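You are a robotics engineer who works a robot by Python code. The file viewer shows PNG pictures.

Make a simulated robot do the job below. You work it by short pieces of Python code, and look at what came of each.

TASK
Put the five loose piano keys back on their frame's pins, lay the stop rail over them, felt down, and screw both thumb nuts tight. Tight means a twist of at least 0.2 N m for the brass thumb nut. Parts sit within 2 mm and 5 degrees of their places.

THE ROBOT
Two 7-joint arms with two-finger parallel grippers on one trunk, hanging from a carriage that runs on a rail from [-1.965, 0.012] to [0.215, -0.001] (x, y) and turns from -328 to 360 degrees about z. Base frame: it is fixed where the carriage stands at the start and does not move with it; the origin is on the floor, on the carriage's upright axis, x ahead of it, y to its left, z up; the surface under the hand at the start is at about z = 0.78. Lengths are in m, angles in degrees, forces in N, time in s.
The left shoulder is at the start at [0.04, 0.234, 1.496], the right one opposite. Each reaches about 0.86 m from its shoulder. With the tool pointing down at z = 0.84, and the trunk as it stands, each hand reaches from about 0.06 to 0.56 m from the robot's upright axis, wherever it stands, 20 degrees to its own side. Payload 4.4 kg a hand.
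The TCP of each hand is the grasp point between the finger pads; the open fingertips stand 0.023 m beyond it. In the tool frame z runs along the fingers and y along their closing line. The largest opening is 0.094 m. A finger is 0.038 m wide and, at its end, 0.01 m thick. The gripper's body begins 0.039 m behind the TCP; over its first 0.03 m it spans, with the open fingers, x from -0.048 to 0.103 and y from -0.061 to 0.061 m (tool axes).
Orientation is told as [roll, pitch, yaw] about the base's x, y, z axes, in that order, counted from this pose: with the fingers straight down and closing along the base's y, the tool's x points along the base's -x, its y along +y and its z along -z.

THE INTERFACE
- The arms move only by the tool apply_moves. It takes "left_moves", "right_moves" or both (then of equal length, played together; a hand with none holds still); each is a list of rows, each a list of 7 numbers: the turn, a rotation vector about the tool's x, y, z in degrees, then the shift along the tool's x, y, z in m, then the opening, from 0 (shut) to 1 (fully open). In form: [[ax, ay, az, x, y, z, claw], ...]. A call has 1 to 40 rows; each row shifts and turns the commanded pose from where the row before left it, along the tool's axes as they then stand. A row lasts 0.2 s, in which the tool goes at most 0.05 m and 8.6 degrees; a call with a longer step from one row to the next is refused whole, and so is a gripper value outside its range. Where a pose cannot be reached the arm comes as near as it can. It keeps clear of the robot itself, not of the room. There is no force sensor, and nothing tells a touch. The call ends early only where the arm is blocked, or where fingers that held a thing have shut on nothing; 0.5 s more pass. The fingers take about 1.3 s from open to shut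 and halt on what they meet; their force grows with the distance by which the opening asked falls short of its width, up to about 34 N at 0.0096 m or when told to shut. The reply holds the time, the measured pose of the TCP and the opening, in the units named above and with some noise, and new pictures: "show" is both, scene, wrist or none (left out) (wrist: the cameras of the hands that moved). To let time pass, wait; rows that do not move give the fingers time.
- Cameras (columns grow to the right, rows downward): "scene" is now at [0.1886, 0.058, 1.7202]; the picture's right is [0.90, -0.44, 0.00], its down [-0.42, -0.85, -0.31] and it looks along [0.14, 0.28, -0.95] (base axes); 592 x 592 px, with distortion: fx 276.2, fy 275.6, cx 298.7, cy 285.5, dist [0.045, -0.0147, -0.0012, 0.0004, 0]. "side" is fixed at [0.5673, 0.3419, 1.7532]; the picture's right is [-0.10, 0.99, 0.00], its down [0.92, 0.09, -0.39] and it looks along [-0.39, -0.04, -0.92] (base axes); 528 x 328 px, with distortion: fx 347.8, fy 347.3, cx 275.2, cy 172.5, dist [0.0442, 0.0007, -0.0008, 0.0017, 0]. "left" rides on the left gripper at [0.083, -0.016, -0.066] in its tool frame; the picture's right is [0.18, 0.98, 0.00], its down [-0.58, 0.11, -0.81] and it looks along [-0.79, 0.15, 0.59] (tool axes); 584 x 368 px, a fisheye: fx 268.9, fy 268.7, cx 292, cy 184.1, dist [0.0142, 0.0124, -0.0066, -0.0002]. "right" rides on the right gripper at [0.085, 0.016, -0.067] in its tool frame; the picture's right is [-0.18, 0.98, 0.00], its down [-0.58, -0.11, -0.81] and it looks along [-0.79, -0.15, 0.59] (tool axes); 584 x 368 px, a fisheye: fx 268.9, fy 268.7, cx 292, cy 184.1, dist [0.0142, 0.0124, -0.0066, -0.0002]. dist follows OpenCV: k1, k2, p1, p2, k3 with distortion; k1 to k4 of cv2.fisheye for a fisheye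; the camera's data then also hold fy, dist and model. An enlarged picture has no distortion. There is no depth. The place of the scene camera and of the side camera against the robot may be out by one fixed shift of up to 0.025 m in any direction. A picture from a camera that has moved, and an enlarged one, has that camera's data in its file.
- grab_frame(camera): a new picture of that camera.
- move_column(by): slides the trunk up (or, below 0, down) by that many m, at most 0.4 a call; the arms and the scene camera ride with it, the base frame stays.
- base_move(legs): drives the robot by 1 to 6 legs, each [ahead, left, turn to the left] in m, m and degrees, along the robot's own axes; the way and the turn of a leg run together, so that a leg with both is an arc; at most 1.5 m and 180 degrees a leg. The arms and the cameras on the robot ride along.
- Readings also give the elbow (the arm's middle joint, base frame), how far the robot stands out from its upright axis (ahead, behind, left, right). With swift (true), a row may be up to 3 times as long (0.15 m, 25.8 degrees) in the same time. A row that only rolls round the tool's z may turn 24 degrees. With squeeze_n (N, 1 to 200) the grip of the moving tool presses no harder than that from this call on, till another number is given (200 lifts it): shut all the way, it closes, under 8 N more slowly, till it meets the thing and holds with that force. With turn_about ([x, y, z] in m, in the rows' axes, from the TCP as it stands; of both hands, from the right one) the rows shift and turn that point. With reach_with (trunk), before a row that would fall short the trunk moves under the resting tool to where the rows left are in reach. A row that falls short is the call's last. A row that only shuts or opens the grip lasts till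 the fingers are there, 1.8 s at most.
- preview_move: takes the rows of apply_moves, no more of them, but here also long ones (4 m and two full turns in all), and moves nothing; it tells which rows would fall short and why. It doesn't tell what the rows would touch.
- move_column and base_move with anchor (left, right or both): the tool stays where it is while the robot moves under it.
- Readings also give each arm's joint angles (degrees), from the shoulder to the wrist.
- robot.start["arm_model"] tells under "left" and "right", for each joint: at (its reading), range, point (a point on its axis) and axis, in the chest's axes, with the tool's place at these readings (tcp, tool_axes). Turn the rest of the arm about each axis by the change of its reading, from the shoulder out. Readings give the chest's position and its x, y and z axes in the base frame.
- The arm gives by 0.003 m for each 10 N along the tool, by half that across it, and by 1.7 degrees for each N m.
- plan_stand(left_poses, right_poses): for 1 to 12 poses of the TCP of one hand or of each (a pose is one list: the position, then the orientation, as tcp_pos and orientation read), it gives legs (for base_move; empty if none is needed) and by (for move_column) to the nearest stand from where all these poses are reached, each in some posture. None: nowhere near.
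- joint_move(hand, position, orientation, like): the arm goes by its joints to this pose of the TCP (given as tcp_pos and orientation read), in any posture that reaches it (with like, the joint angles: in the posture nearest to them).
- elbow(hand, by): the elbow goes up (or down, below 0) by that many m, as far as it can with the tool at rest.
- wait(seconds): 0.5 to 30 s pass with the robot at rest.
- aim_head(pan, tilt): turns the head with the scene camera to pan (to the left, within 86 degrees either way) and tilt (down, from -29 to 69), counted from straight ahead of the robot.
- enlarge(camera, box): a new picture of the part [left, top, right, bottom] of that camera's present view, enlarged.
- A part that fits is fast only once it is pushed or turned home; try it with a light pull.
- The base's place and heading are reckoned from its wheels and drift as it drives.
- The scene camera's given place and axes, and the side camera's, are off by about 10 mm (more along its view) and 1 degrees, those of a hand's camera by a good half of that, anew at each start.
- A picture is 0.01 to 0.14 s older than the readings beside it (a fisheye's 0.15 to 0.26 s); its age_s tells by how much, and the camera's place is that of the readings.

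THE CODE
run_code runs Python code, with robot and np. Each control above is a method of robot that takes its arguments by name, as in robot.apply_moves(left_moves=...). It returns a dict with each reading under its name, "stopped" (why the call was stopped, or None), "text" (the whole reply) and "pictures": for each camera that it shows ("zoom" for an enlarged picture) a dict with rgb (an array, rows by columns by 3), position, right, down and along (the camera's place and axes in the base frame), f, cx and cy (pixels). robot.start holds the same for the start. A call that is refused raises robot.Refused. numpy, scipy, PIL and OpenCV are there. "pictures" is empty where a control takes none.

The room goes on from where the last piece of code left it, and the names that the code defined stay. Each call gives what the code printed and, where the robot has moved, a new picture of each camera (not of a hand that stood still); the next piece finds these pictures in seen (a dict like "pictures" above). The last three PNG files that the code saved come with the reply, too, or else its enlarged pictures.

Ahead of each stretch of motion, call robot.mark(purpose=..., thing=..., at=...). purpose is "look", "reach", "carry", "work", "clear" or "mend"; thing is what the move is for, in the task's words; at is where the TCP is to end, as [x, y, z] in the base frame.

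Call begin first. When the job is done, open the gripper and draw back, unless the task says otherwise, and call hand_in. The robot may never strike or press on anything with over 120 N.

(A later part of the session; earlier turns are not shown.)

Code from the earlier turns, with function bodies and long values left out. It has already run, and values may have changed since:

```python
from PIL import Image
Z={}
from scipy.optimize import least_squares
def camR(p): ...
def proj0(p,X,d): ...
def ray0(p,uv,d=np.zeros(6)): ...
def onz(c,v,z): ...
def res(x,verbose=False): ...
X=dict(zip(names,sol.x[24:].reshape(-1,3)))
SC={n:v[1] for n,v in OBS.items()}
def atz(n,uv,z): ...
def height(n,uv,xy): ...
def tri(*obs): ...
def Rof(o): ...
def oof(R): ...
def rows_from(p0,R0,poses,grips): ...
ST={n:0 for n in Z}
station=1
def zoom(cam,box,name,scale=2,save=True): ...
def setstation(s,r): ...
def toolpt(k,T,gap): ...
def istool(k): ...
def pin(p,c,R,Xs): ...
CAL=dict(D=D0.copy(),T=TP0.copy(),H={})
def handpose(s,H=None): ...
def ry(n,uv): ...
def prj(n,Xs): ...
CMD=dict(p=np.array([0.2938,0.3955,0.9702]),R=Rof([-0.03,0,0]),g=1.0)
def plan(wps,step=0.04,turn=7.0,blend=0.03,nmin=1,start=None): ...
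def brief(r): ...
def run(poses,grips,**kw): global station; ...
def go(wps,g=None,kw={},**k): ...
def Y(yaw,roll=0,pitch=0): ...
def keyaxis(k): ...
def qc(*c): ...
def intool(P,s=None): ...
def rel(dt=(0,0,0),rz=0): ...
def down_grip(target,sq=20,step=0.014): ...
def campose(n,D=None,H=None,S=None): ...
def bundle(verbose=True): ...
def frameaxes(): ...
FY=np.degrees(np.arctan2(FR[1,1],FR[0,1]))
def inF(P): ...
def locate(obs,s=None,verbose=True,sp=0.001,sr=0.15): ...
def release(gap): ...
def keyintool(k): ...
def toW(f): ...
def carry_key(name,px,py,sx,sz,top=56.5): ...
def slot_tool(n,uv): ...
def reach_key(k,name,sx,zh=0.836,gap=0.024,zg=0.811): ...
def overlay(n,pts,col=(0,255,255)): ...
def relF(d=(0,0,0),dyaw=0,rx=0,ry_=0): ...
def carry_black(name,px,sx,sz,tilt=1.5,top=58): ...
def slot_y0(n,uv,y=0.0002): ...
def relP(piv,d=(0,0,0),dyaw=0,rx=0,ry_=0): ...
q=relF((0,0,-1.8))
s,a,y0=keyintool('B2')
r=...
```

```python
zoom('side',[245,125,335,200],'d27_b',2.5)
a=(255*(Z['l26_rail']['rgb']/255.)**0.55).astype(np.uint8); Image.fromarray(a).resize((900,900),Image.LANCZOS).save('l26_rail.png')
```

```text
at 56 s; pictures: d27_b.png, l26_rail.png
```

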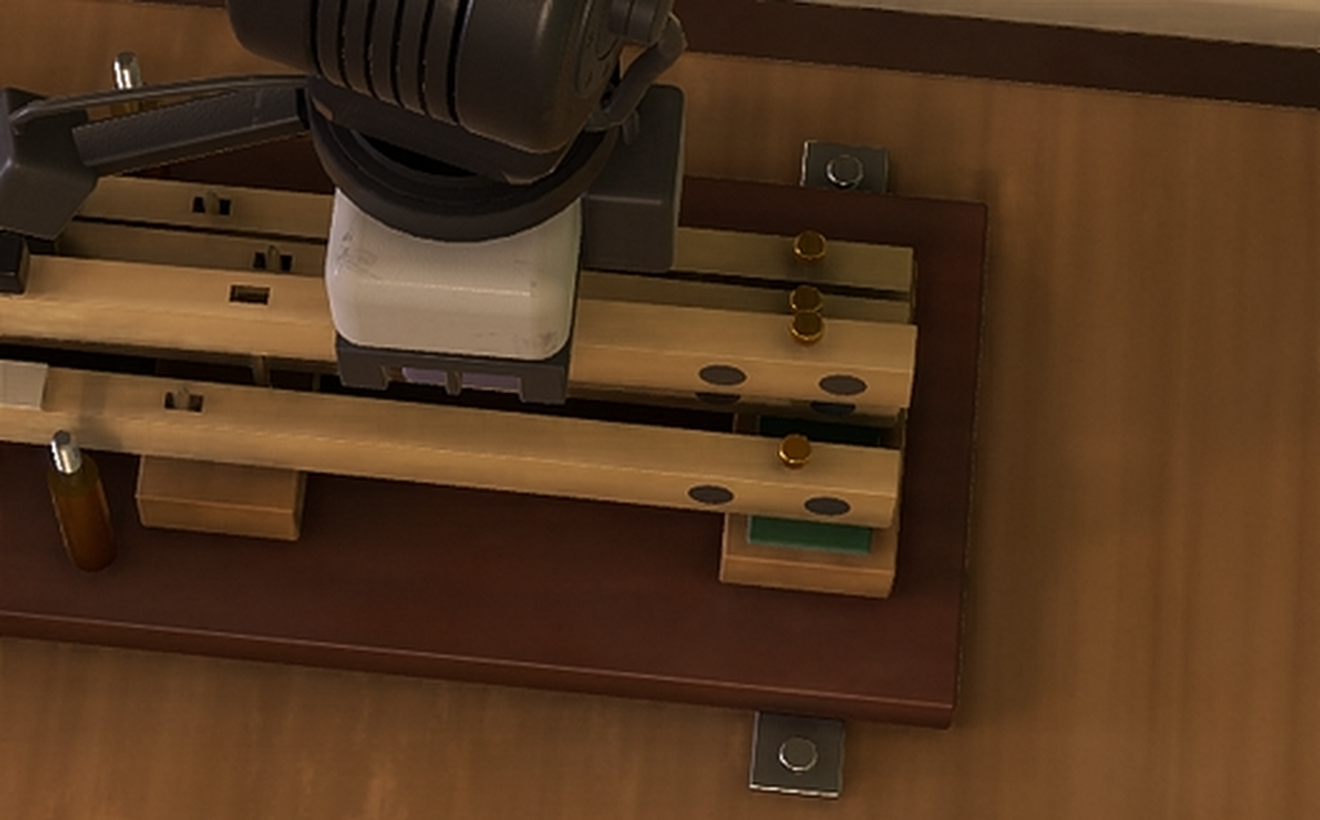

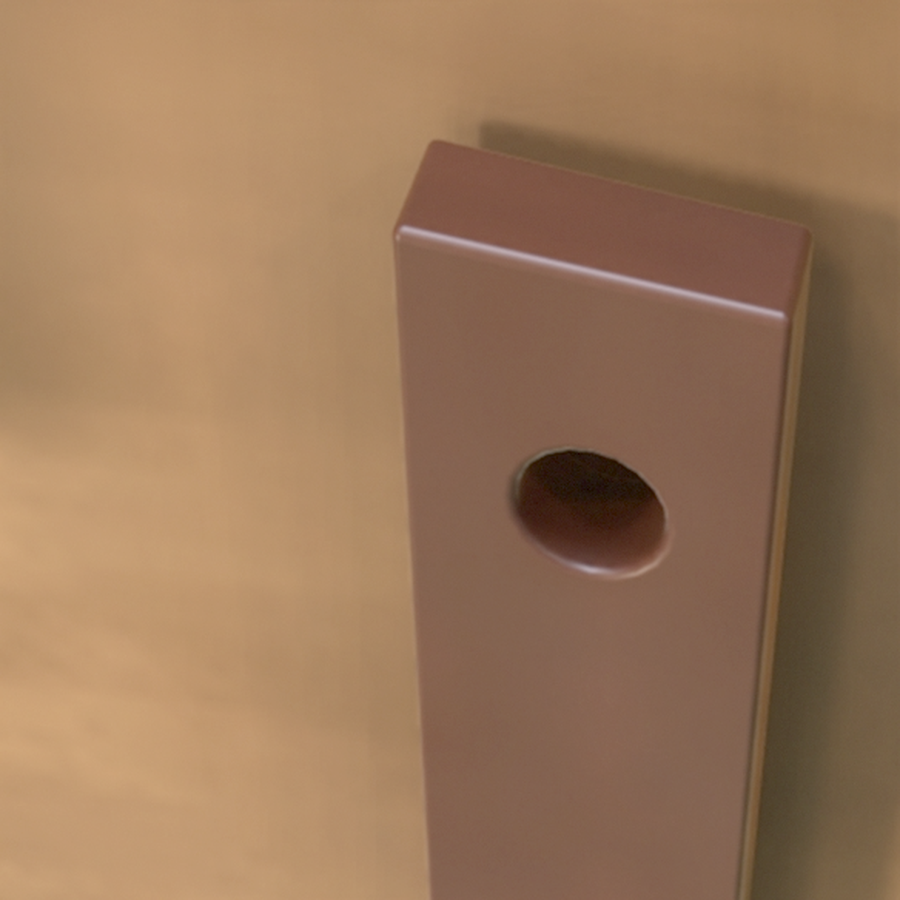

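```python
locate({'l27_a':dict(t1=(906,290),tC=(1135,113),br3=(205,725),br4=(851,811))})
sl=qc((672,300),(725,312),(692,425),(642,416))
S=tri(('d27_a',(769,351)),('l27_a',sl)); print('slot',inF(S),intool(S)*1000)
print('slot corner',inF(tri(('d27_a',(796,342)),('s27_frame',(458,178)))),inF(tri(('d27_a',(794,364)),('s27_frame',(477,168)))))
print('front bottom +x',inF(tri(('d27_a',(82,374)),('s27_frame',(774,762)))))
print('front top',inF(atz('s27_frame',(718,788),toW((0,0,53.5))[2])),inF(atz('s27_frame',(766,762),toW((0,0,53.5))[2])))
for z in (64,65): print([inF(atz('d27_b',u,toW((0,0,z))[2])) for u in ((917,326),(915,376))])
```

```text
hand in F [13.22 76.69 74.36] [ 0.08 -2.07 89.51] vs cmd [-0.93  0.07  0.29] [ 0.07  0.08 -0.08] max res 1.9
slot [13.02 17.54 57.56] [59.7189  0.0947 14.6579]
slot corner [10.8  22.44 57.94] [15.36 22.64 57.9 ]
front bottom +x [  18.84 -116.68   30.4 ]
front top [   7.13 -117.99   53.5 ] [  18.16 -117.75   53.5 ]
[array([  7.47, 183.58,  64.  ]), array([ 21.13, 183.96,  64.  ])]
[array([  7.96, 183.51,  65.  ]), array([ 21.61, 183.89,  65.  ])]
at 56 s; pictures: none, as the robot has not moved
```

```python
pv=(59.7,0,37)
r=go([relP(pv,(1.0,-0.2,-2.5),0.12,0.1),relP(pv,(0.95,-0.2,-29.0),0.12,0.5)],step=0.005,blend=0.001)
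zoom('left',[170,0,420,230],'l28_a')
zoom('scene',[212,300,310,398],'s28_frame')
```

```text
st 28 t 57.6 stop None tcp [0.1565, 0.2974, 0.8656] [-0.1, -2.5, 89.7] gap 0.0123 err mm [-0.7 -0.6  1.5] deg [-0.   -0.1  -0.01]
   q [-38.9, 21.6, -3.8, 126.9, 11.7, -85.8, 105.6] elbow [-0.1556, 0.3693, 1.0822] chest z 1.3749 out [0.57, 0.23, 0.44, 0.308]
at 58 s; pictures: scene, left, side, l28_a.png, s28_frame.png
```

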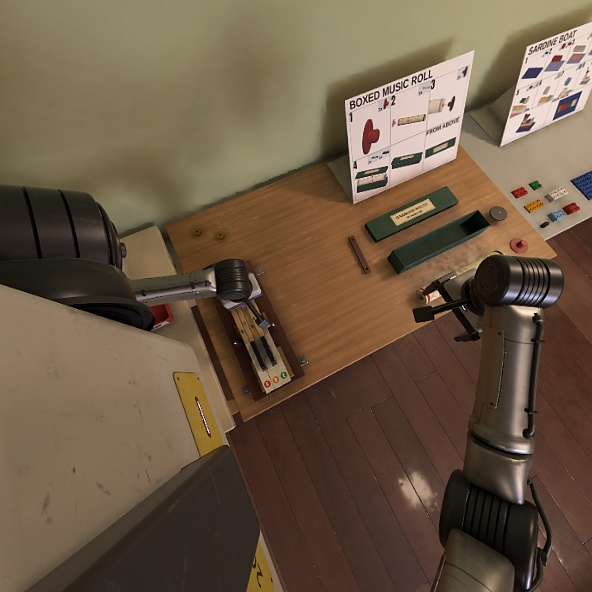

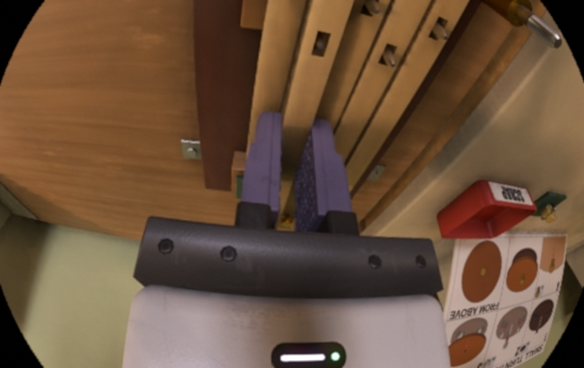

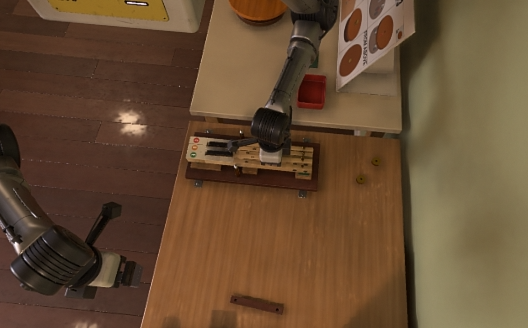

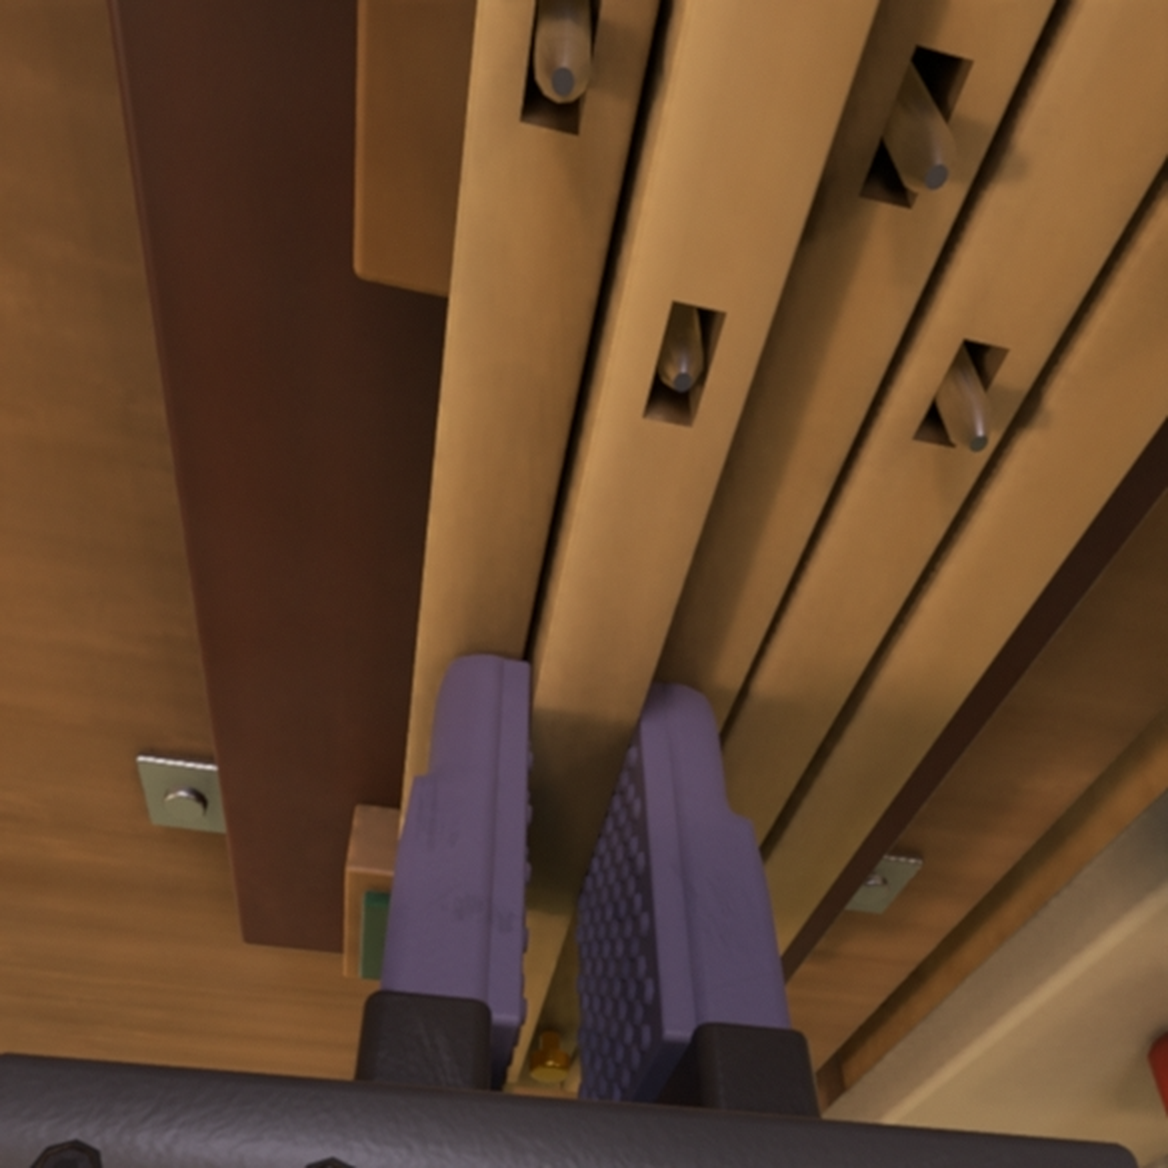

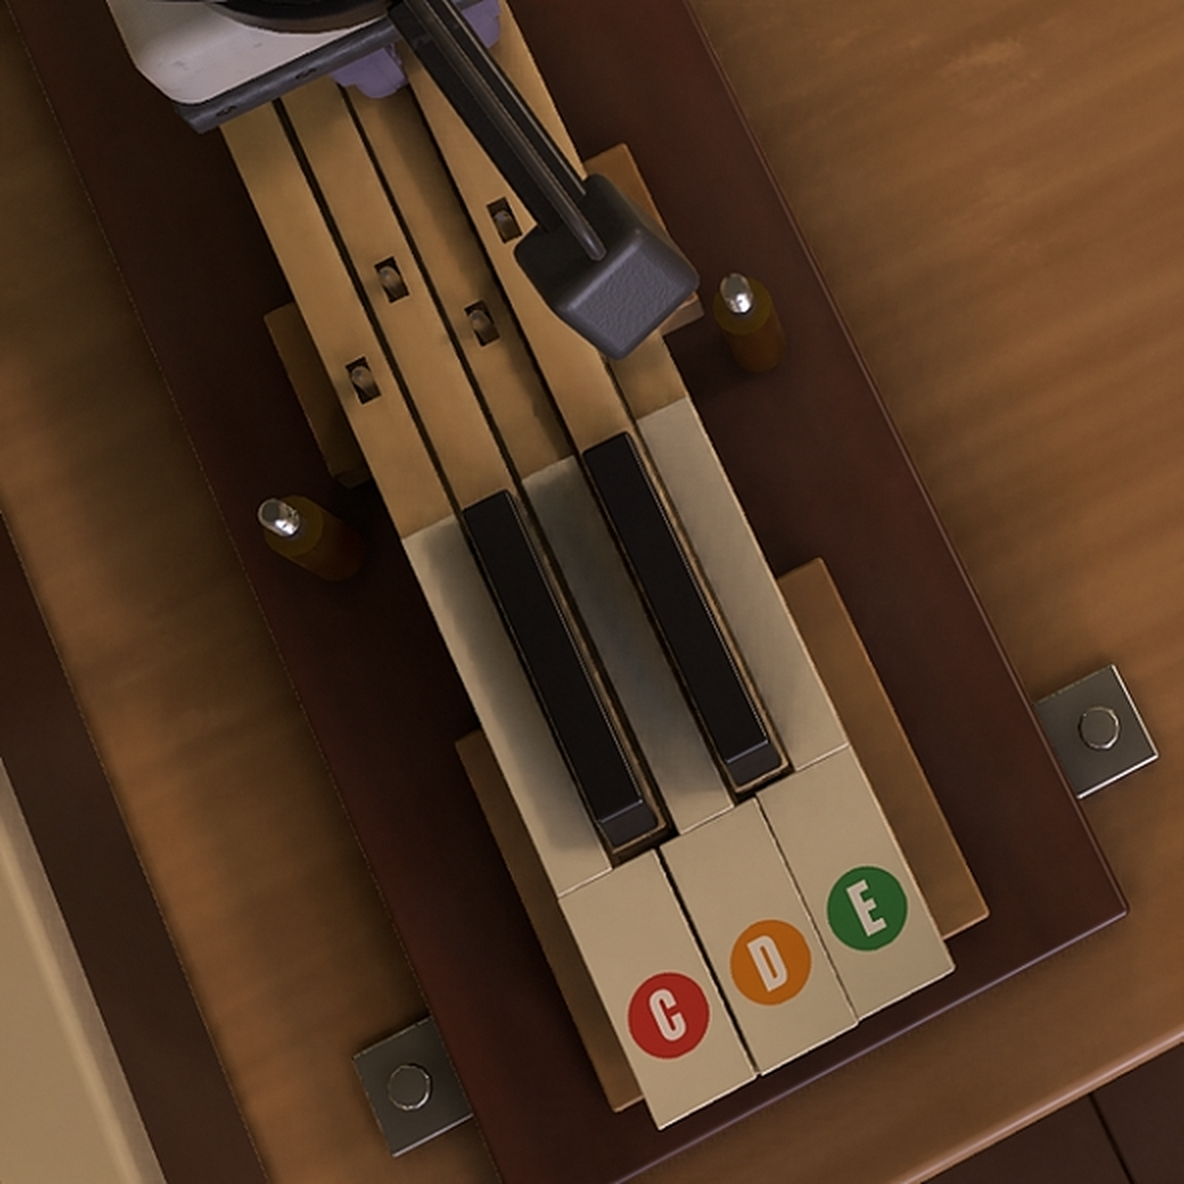

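```python
robot.mark(purpose='clear',thing='second black piano key',at=[float(CMD['p'][0]),float(CMD['p'][1]),0.895])
r=release(0.020)
zoom('left',[170,0,420,230],'l29_a',1.3)
print('box corner',atz('s1_keys',(1094,91),0.7785),'lid',atz('s_rail',(815,360),0.7785))
d=X['R2']-X['R1']; d[2]=0; d/=np.linalg.norm(d); yw=np.degrees(np.arctan2(d[1],d[0])); g=X['R1']+0.011*d; print(g,yw)
robot.mark(purpose='reach',thing='stop rail',at=[float(g[0]),float(g[1]),0.805])
poses=plan([([CMD['p'][0],CMD['p'][1],0.892],CMD['R']),([g[0]-0.015,g[1],0.87],Y(yw)),([g[0],g[1],0.824],Y(yw))],step=0.035,blend=0.025)
r=run(poses,[CMD['g']]*2+[0.030/0.094]*(len(poses)-2))
zoom('left',[170,0,420,230],'l30_a')
zoom('scene',[212,300,310,398],'s30_frame')
```

```text
st 29 t 58.4 stop None tcp [0.158, 0.2974, 0.8667] [-0.1, -2.5, 89.7] gap 0.0202 err mm [ 0.8 -0.6  2.6] deg [-0.   -0.1  -0.01]
   q [-38.9, 21.6, -3.7, 126.8, 11.8, -85.9, 105.5] elbow [-0.1556, 0.3693, 1.0822] chest z 1.3749 out [0.571, 0.23, 0.44, 0.308]
box corner [0.6137 0.2419 0.7785] lid [0.6099 0.3059 0.7785]
[0.5341 0.2495 0.7892] 83.4159877703049
st 30 t 62.0 stop None tcp [0.5349, 0.2485, 0.8255] [0.2, -0.1, 83.3] gap 0.0301 err mm [ 0.8 -1.   1.5] deg [ 0.12  0.19 -0.12]
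   q [23.6, 10.0, -15.5, 63.4, 15.1, -84.5, 92.5] elbow [0.2164, 0.2909, 1.0499] chest z 1.3745 out [0.585, 0.094, 0.357, 0.308]
at 62 s; pictures: scene, left, side, l29_a.png, l30_a.png, s30_frame.png
```

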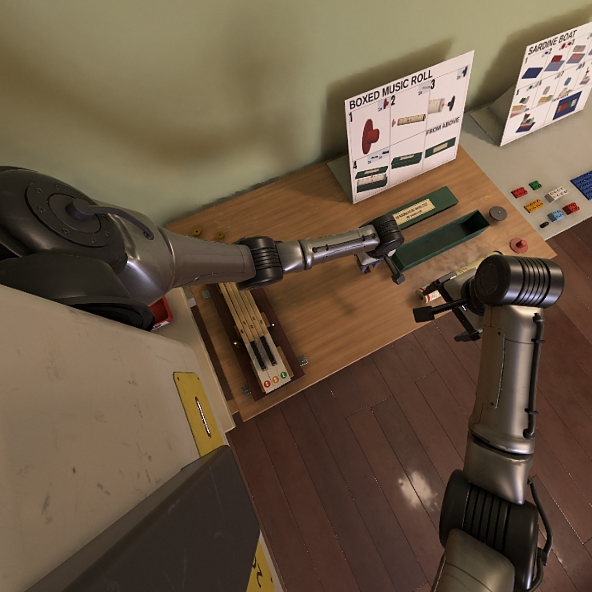

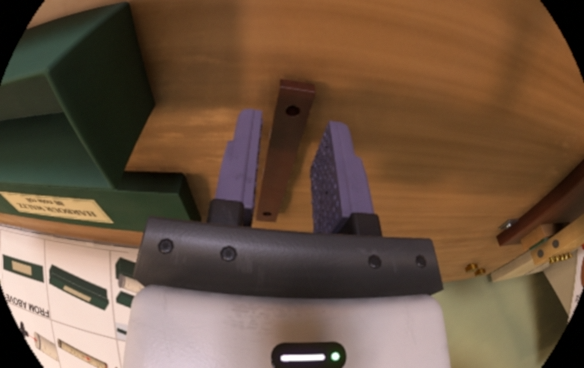

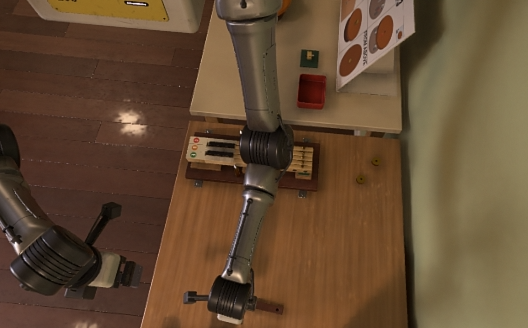

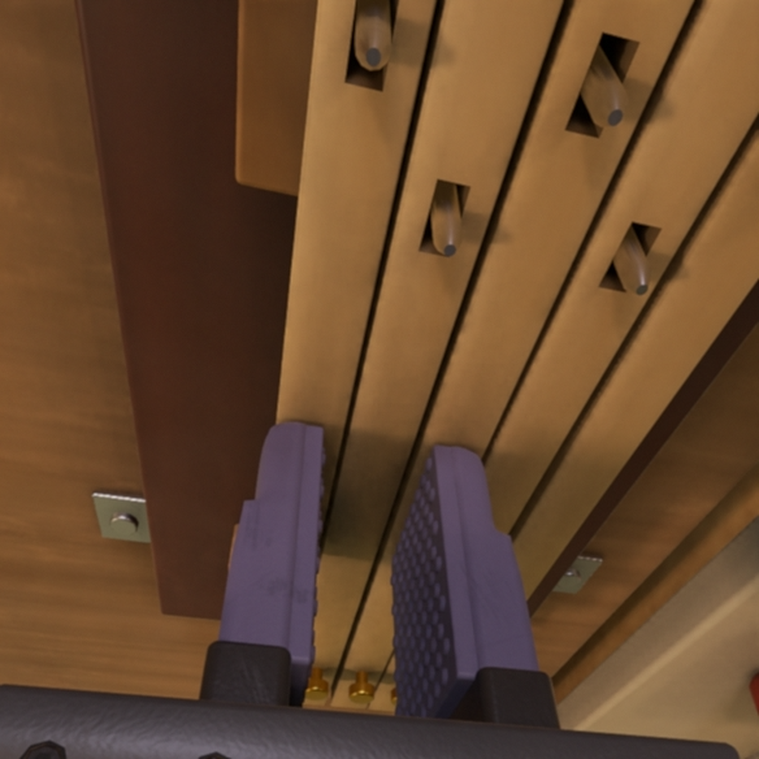

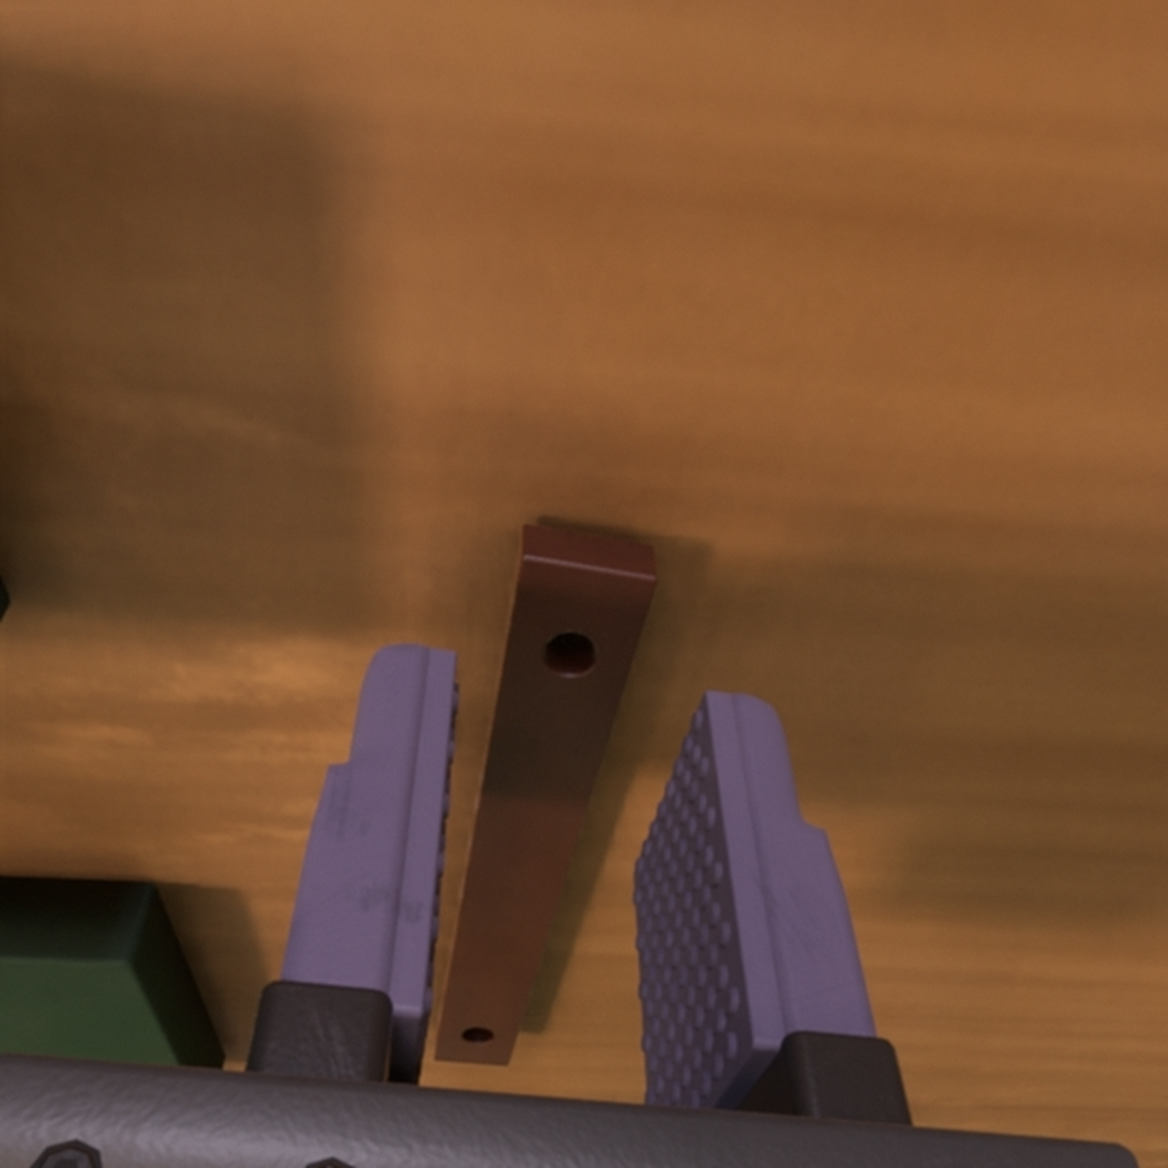

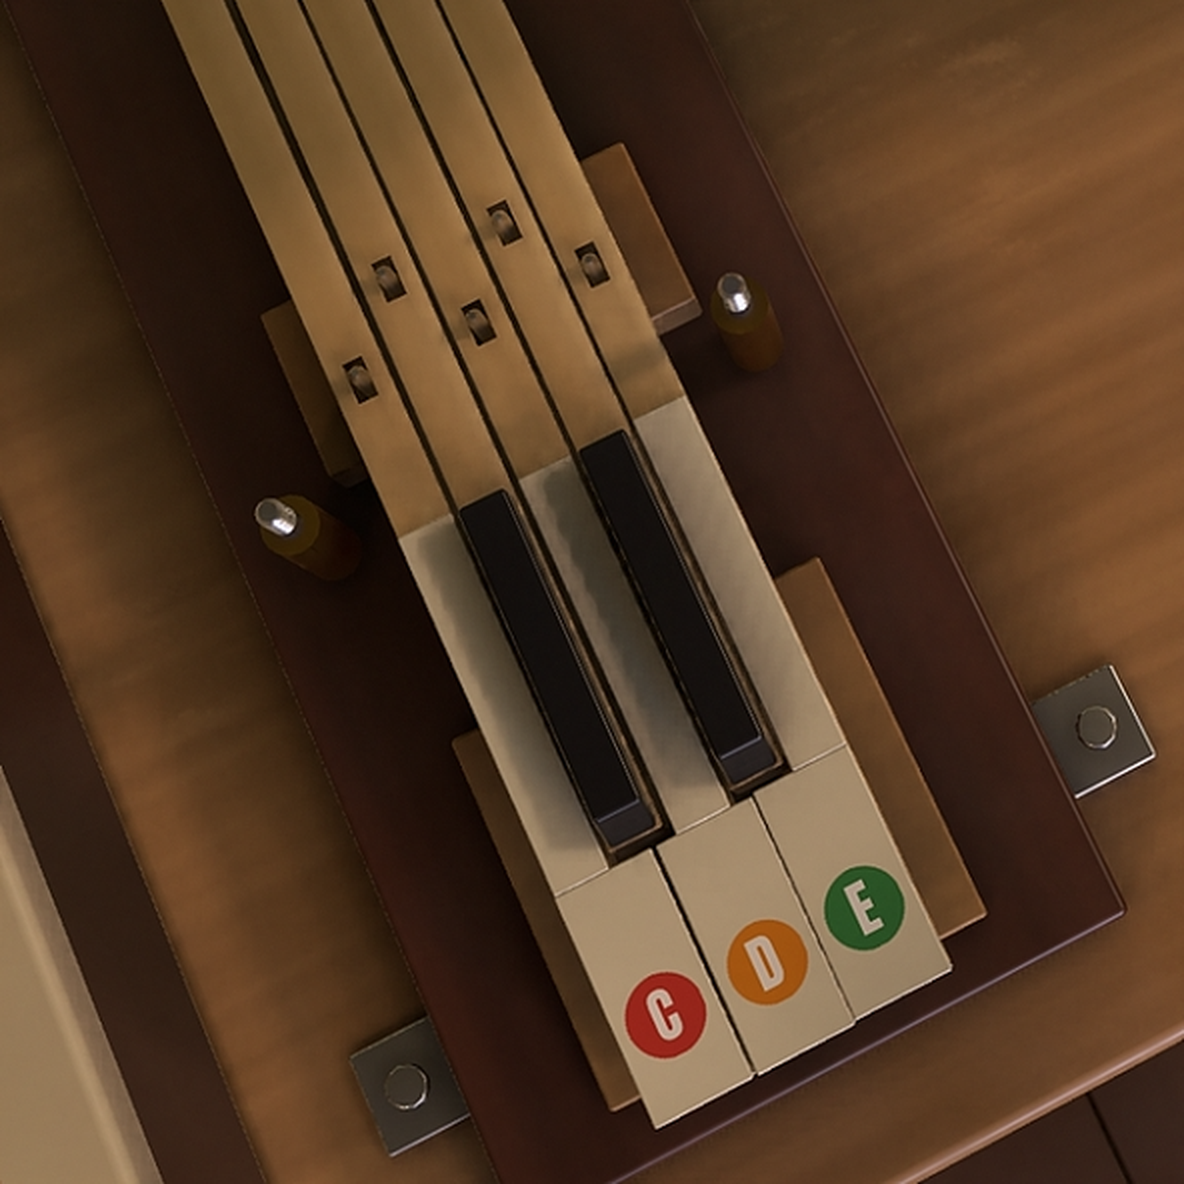

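```python
locate({'l30_a':dict(R1=(569.5,655.5),R2=(478,1036))})
a1,a2=intool(X['R1']),intool(X['R2']); dd=a1-a2; a=np.degrees(np.arctan2(dd[1],dd[0])); print(a1*1000,a2*1000,a)
pt=atz('l30_a',(523,556),X['R1'][2]); print('thickness',pt[2]-height('l30_a',(525,523),pt)[2])
assert abs(a1[1])<0.002 and abs(a)<1
r=down_grip(rel((a1[0]-0.011,a1[1],CMD['p'][2]-0.8052),a),sq=20)
if r['stopped'] is None and 0.015<r['left_finger_gap']<0.019:
    t=toW((-53.92+11,-24.2,79)); RY=FY-90
    robot.mark(purpose='carry',thing='stop rail',at=[float(v) for v in toW((-42.9,-24.2,54.5))])
    p=CMD['p']
    r=go([(p+[-0.005,0,0.04],CMD['R']),([0.20,0.21,t[2]+0.02],Y(12)),(t+[0,0,0.015],Y(RY)),(t,Y(RY))],g=0.0,step=0.035,blend=0.025)
    zoom('left',[210,50,390,230],'l32_a')
    zoom('side',[195,120,285,180],'d32_a',2.5)
    zoom('scene',[212,290,310,388],'s32_frame')
```

```text
hand in F [392.27  30.21   6.29] [ 0.21 -0.01 83.33] vs cmd [ 0.11 -0.04  0.84] [ 0.03  0.21 -0.09] max res 0.9
[10.9796 -0.0319 35.6179] [-97.0427   0.1361  35.5836] -0.08915538143871612
thickness 0.007359025939424613
st 31 t 64.2 stop None tcp [0.5342, 0.2487, 0.8072] [0.0, -0.3, 83.8] gap 0.0176 err mm [ 0.1 -0.8  2. ] deg [ 0.3  -0.03  0.29]
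   q [24.3, 9.3, -15.6, 58.9, 14.6, -80.9, 92.1] elbow [0.2209, 0.288, 1.0475] chest z 1.3745 out [0.585, 0.094, 0.352, 0.308]
st 32 t 68.0 stop None tcp [0.0973, 0.1985, 0.8993] [0.1, 0.2, -0.3] gap 0.0176 err mm [-1.3  0.4  1.7] deg [0.1  0.2  0.11]
   q [-26.6, 43.0, -46.2, 136.1, 5.6, -87.3, 58.9] elbow [-0.07, 0.4731, 1.1053] chest z 1.3752 out [0.57, 0.144, 0.554, 0.308]
at 68 s; pictures: scene, left, side, l32_a.png, d32_a.png, s32_frame.png
```

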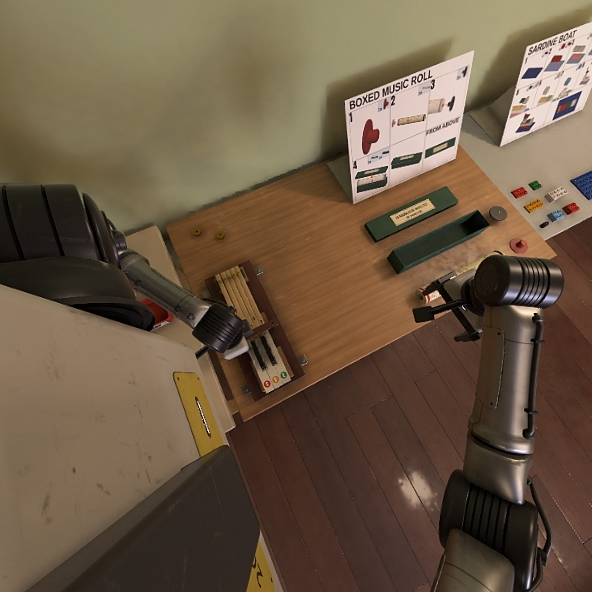

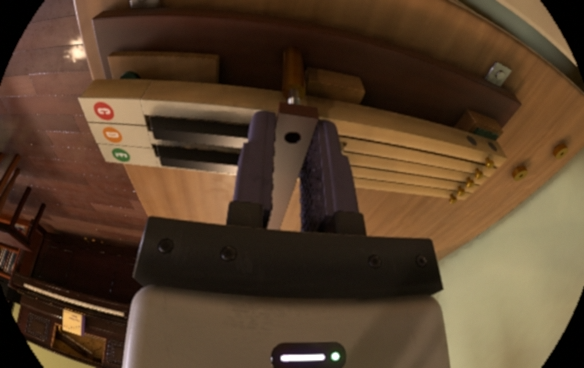

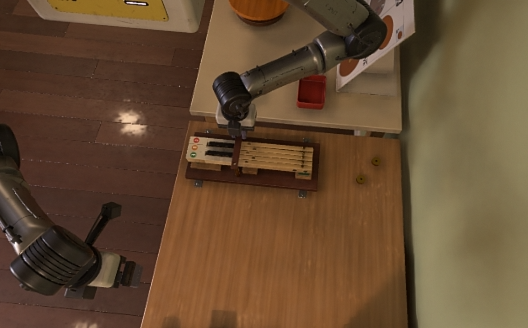

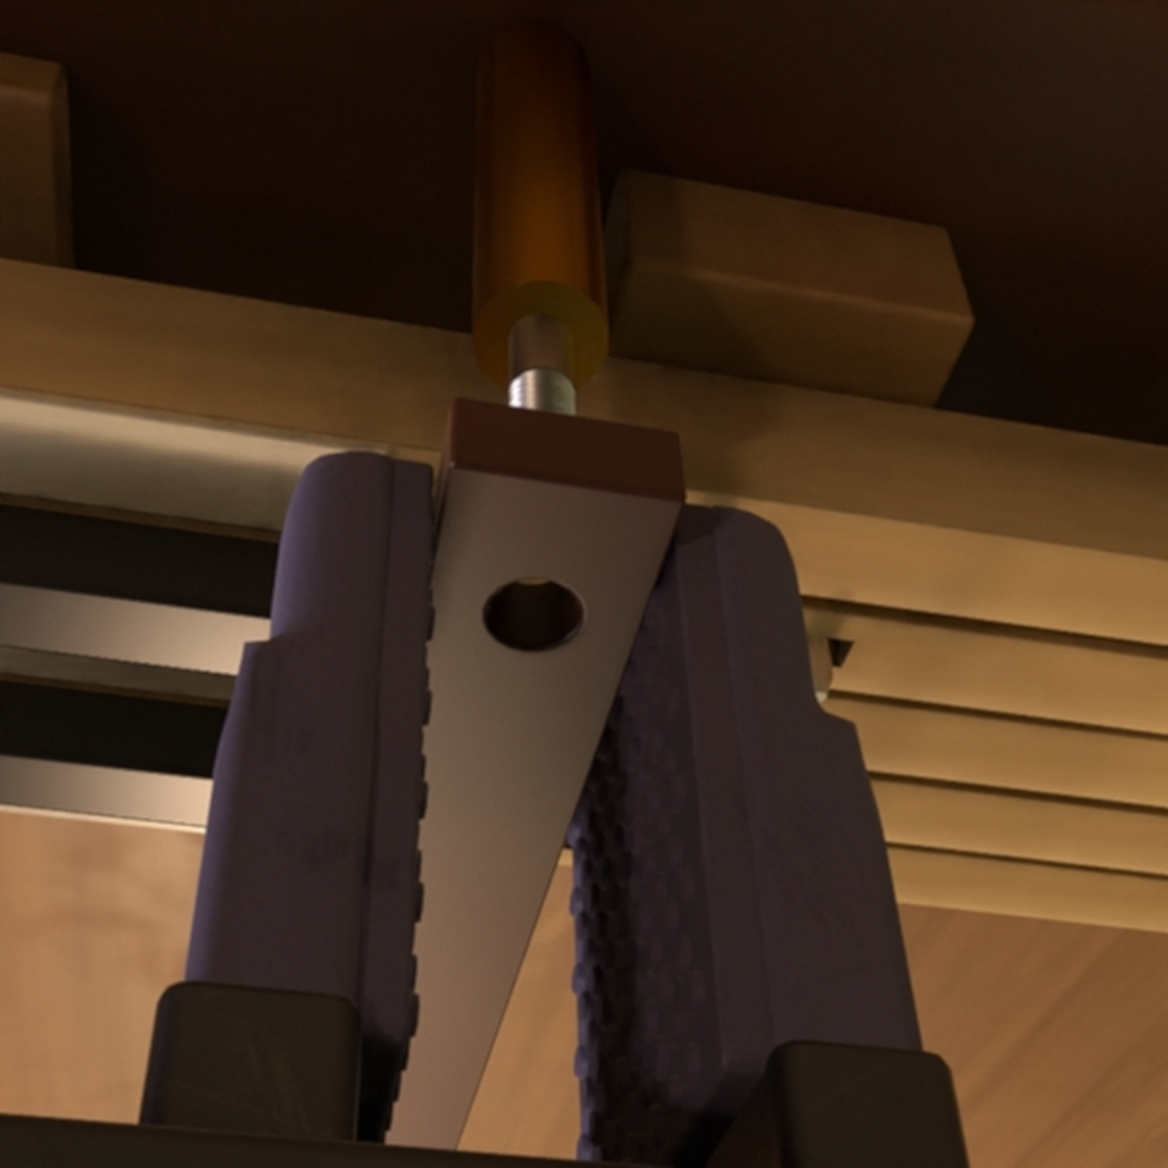

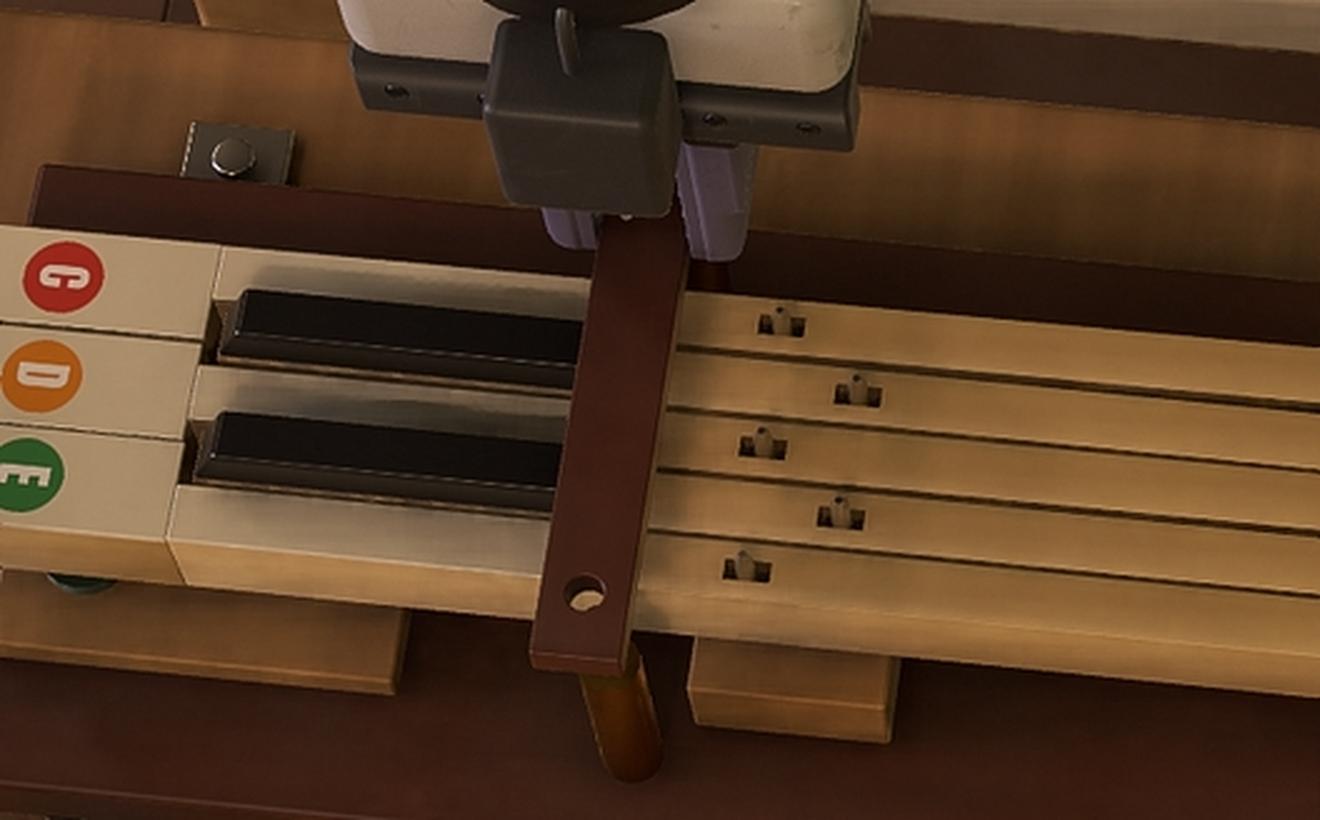

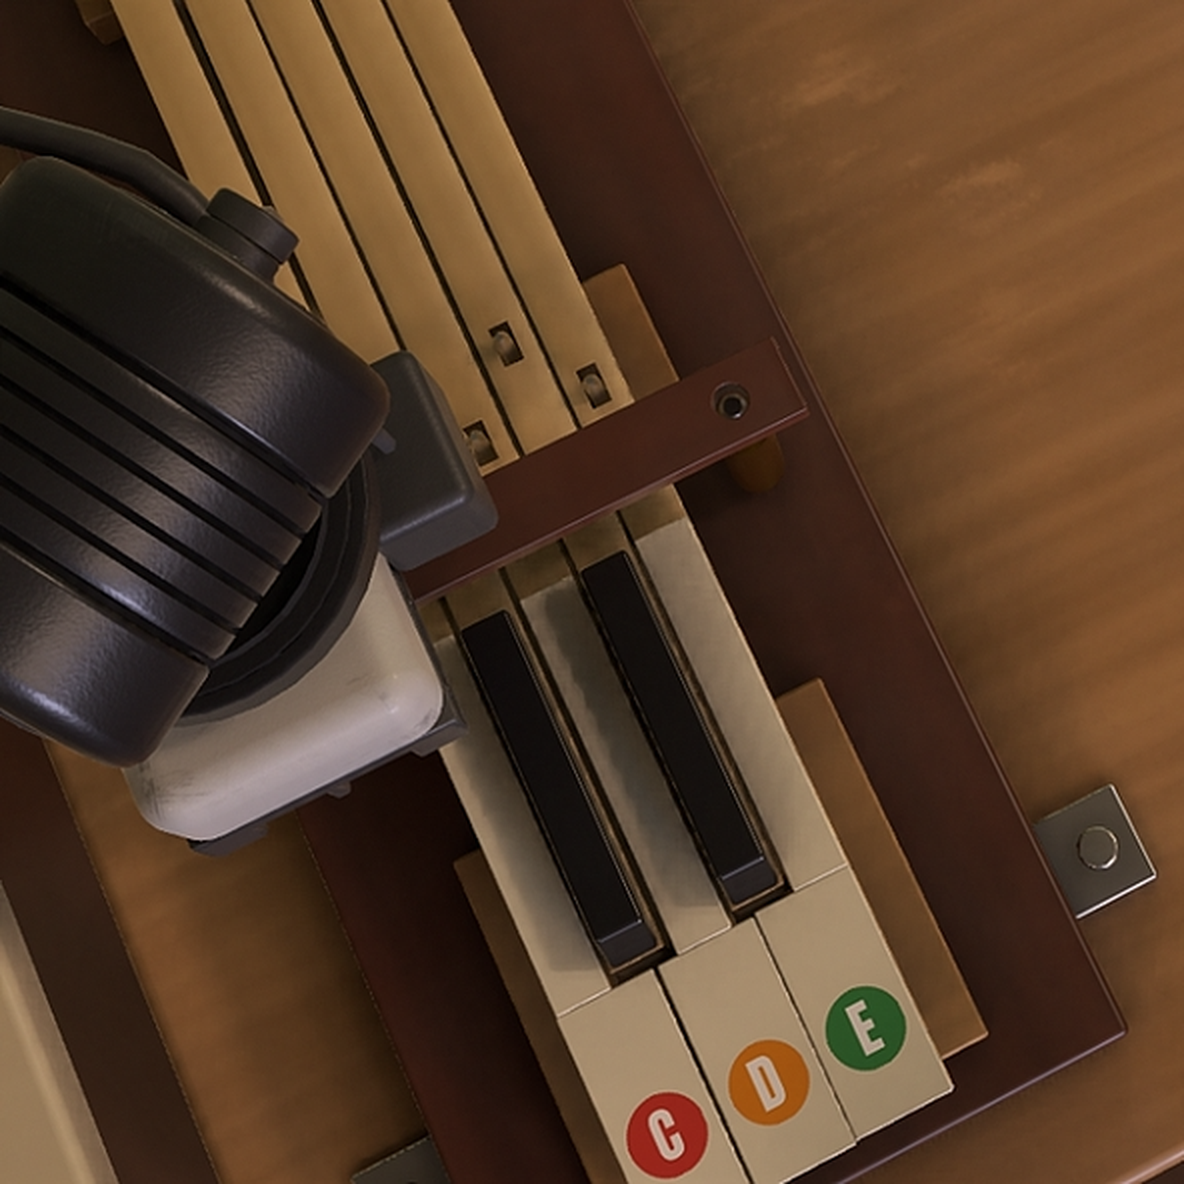

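```python
def regscene(n,obs):
    s=ST[n]
    def res(w):
        c,R=campose(n,None,None,{s:w})
        return np.r_[((pin(Z[n],c,R,np.array([X[k] for k in obs]))-np.array(list(obs.values()))/SC[n])/0.2).ravel(),w/np.radians(0.03)]
    CAL['S'][s]=least_squares(res,np.zeros(3),x_scale=1e-3).x
X['Cseat']=toW((-23.27,-152.12,24.4))
regscene('s32_frame',dict(br1=(1098,847),Cseat=(667,1135)))
H2=tri(('d32_a',(585,592)),('s32_frame',(729,400))); print('far hole',inF(H2))
print('rail edges',[inF(atz('d32_a',u,H2[2])) for u in ((595,255),(682,255),(531,652),(622,660))])
X['S1']=toW((-53.92,-24.18,30.2))
locate({'l32_a':dict(S1=(541,341),tC=(820,696))})
print('near hole',slot_y0('l32_a',(535.5,615),0.0002))
c,v=slot_tool('l32_a',(535.5,615)); q=c+v*(0.017-c[2])/v[2]; ph,Rh,_=handpose(station); print(q*1000,inF(ph+Rh@q))
for k,u in (('hm1',(397,92)),('hm3',(713,120)),('hm4',(808,128))): print(k,prj('d32_a',ph+Rh@toolpt(k,CAL['T'],0.0176))-u)
```

```text
far hole [ 54.06 -24.9   62.57]
rail edges [array([-19.98, -34.4 ,  62.57]), array([-21.83, -16.89,  62.57]), array([ 68.13, -33.69,  62.57]), array([ 67.94, -15.76,  62.57])]
hand in F [-14.01 -20.83  39.03] [-0.83  0.48 -1.66] vs cmd [ 28.94   3.16 -39.97] [-0.82  0.49 -1.25] max res 41.7
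near hole (array([10.7053,  0.2   , 16.3173]), array([-24.85, -20.63,  22.8 ]))
[10.0584  0.3361 17.    ] [-24.2  -20.52  22.11]
hm1 [ 29.1399 235.4413]
hm3 [ 21.8761 244.8945]
hm4 [ 17.0356 247.8319]
at 68 s; pictures: none, as the robot has not moved
```

```python
CAL['H'][station]=np.zeros(6)
print([(k,prj('l32_a',X[k]).round()) for k in ('tC','t1','tD','S1')])
zoom('left',[60,0,300,190],'l32_b',1.5); zoom('left',[380,40,560,220],'l32_c',1.5)
```

```text
[('tC', array([694., 599.])), ('t1', array([806., 706.])), ('tD', array([631., 764.])), ('S1', array([523., 367.]))]
at 68 s; pictures: l32_b.png, l32_c.png
```

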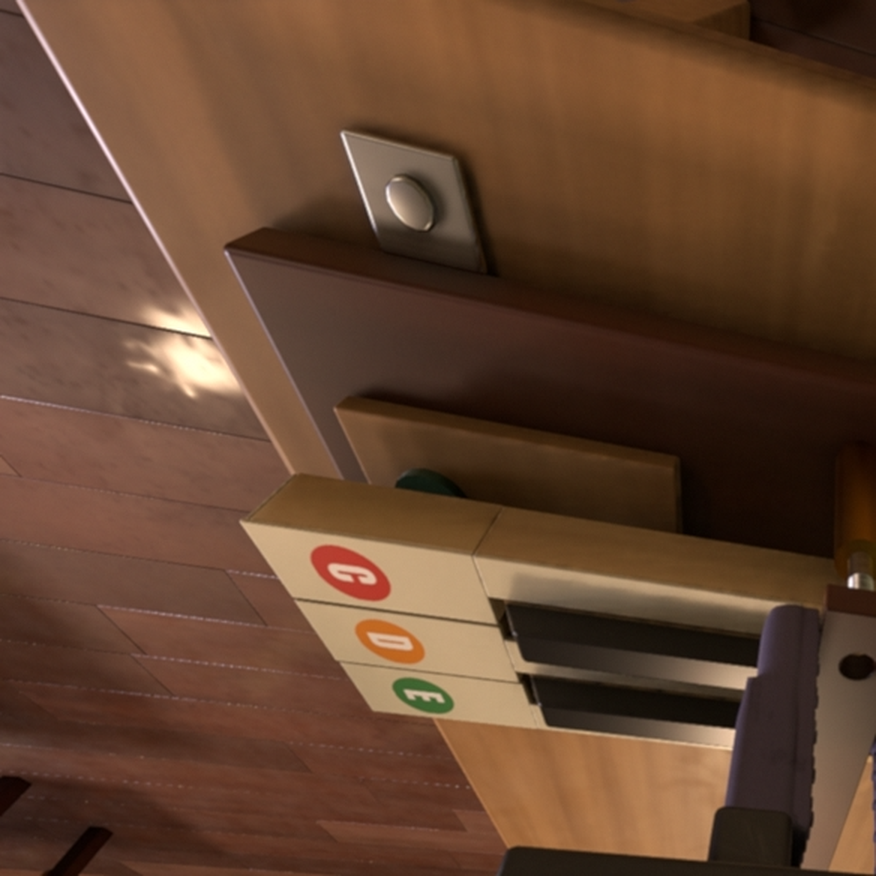

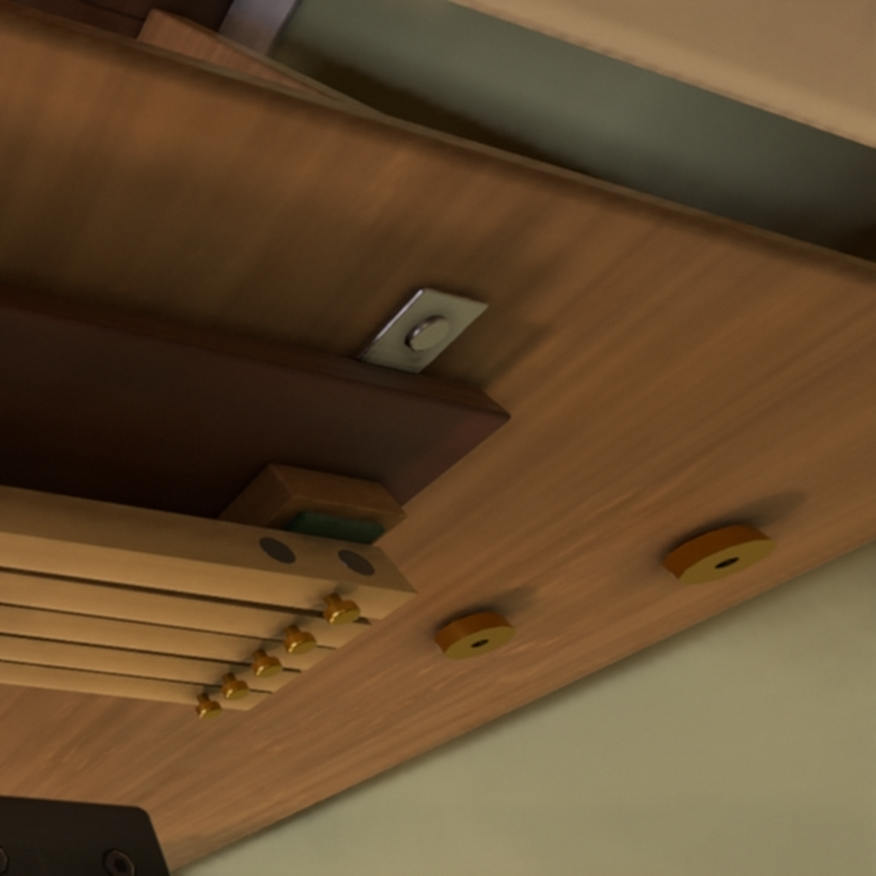

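```python
locate({'l32_a':dict(t1=(820,696)),'l32_b':dict(br2=(409,204),Cseat=(351,574)),'l32_c':dict(br4=(431,335),N1=(727,563),N2=(480,643))})
print('near hole',slot_y0('l32_a',(535.5,615),0.0002))
ph,Rh,_=handpose(station)
for k,u in (('hm1',(397,92)),('hm3',(713,120)),('hm4',(808,128))): print(k,prj('d32_a',ph+Rh@toolpt(k,CAL['T'],0.0176))-u)
print('shoulder',inF(height('l32_a',(541,341),X['P1'])),inF(height('l4_a',(962,162),X['P1'])),inF(height('l5_a',(1055,293),X['P1'])))
pt=atz('l32_c',(681,578),X['N1'][2]); print(pt-X['N1'],height('l32_c',(663,558),pt)-X['N1'])
```

```text
hand in F [-42.97 -25.26  81.29] [ 0.24  0.04 -0.33] vs cmd [-0.06 -1.06  2.29] [0.24 0.04 0.08] max res 1.7
near hole (array([10.7053,  0.2   , 16.3173]), array([-53.69, -25.01,  64.98]))
hm1 [-1.5407 -1.8111]
hm3 [ 1.1698 -1.3311]
hm4 [-0.6817 -1.0073]
shoulder [-53.95 -23.99  28.22] [-53.98 -24.29  27.68] [-53.78 -23.93  28.15]
[ 0.0101 -0.0075  0.    ] [ 0.009  -0.0071 -0.0111]
at 68 s; pictures: none, as the robot has not moved
```

```python
pv=(10.7,0,20)
r=go([relP(pv,(-0.15,0.7,-3),0,0,-0.3),relP(pv,(-0.15,0.65,-28.6),0,0,-0.5)],step=0.005,blend=0.001)
zoom('left',[210,50,390,230],'l33_a')
zoom('side',[195,120,285,180],'d33_a',2.5)
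zoom('scene',[212,290,310,388],'s33_frame')
```

```text
st 33 t 69.8 stop None tcp [0.0978, 0.1984, 0.8722] [-0.1, -0.3, -0.2] gap 0.0176 err mm [-0.5 -0.4  3.2] deg [-0.1   0.2   0.21]
   q [-26.5, 42.1, -46.5, 131.2, 5.0, -82.8, 58.3] elbow [-0.0723, 0.4698, 1.1054] chest z 1.3754 out [0.57, 0.145, 0.55, 0.308]
at 70 s; pictures: scene, left, side, l33_a.png, d33_a.png, s33_frame.png
```

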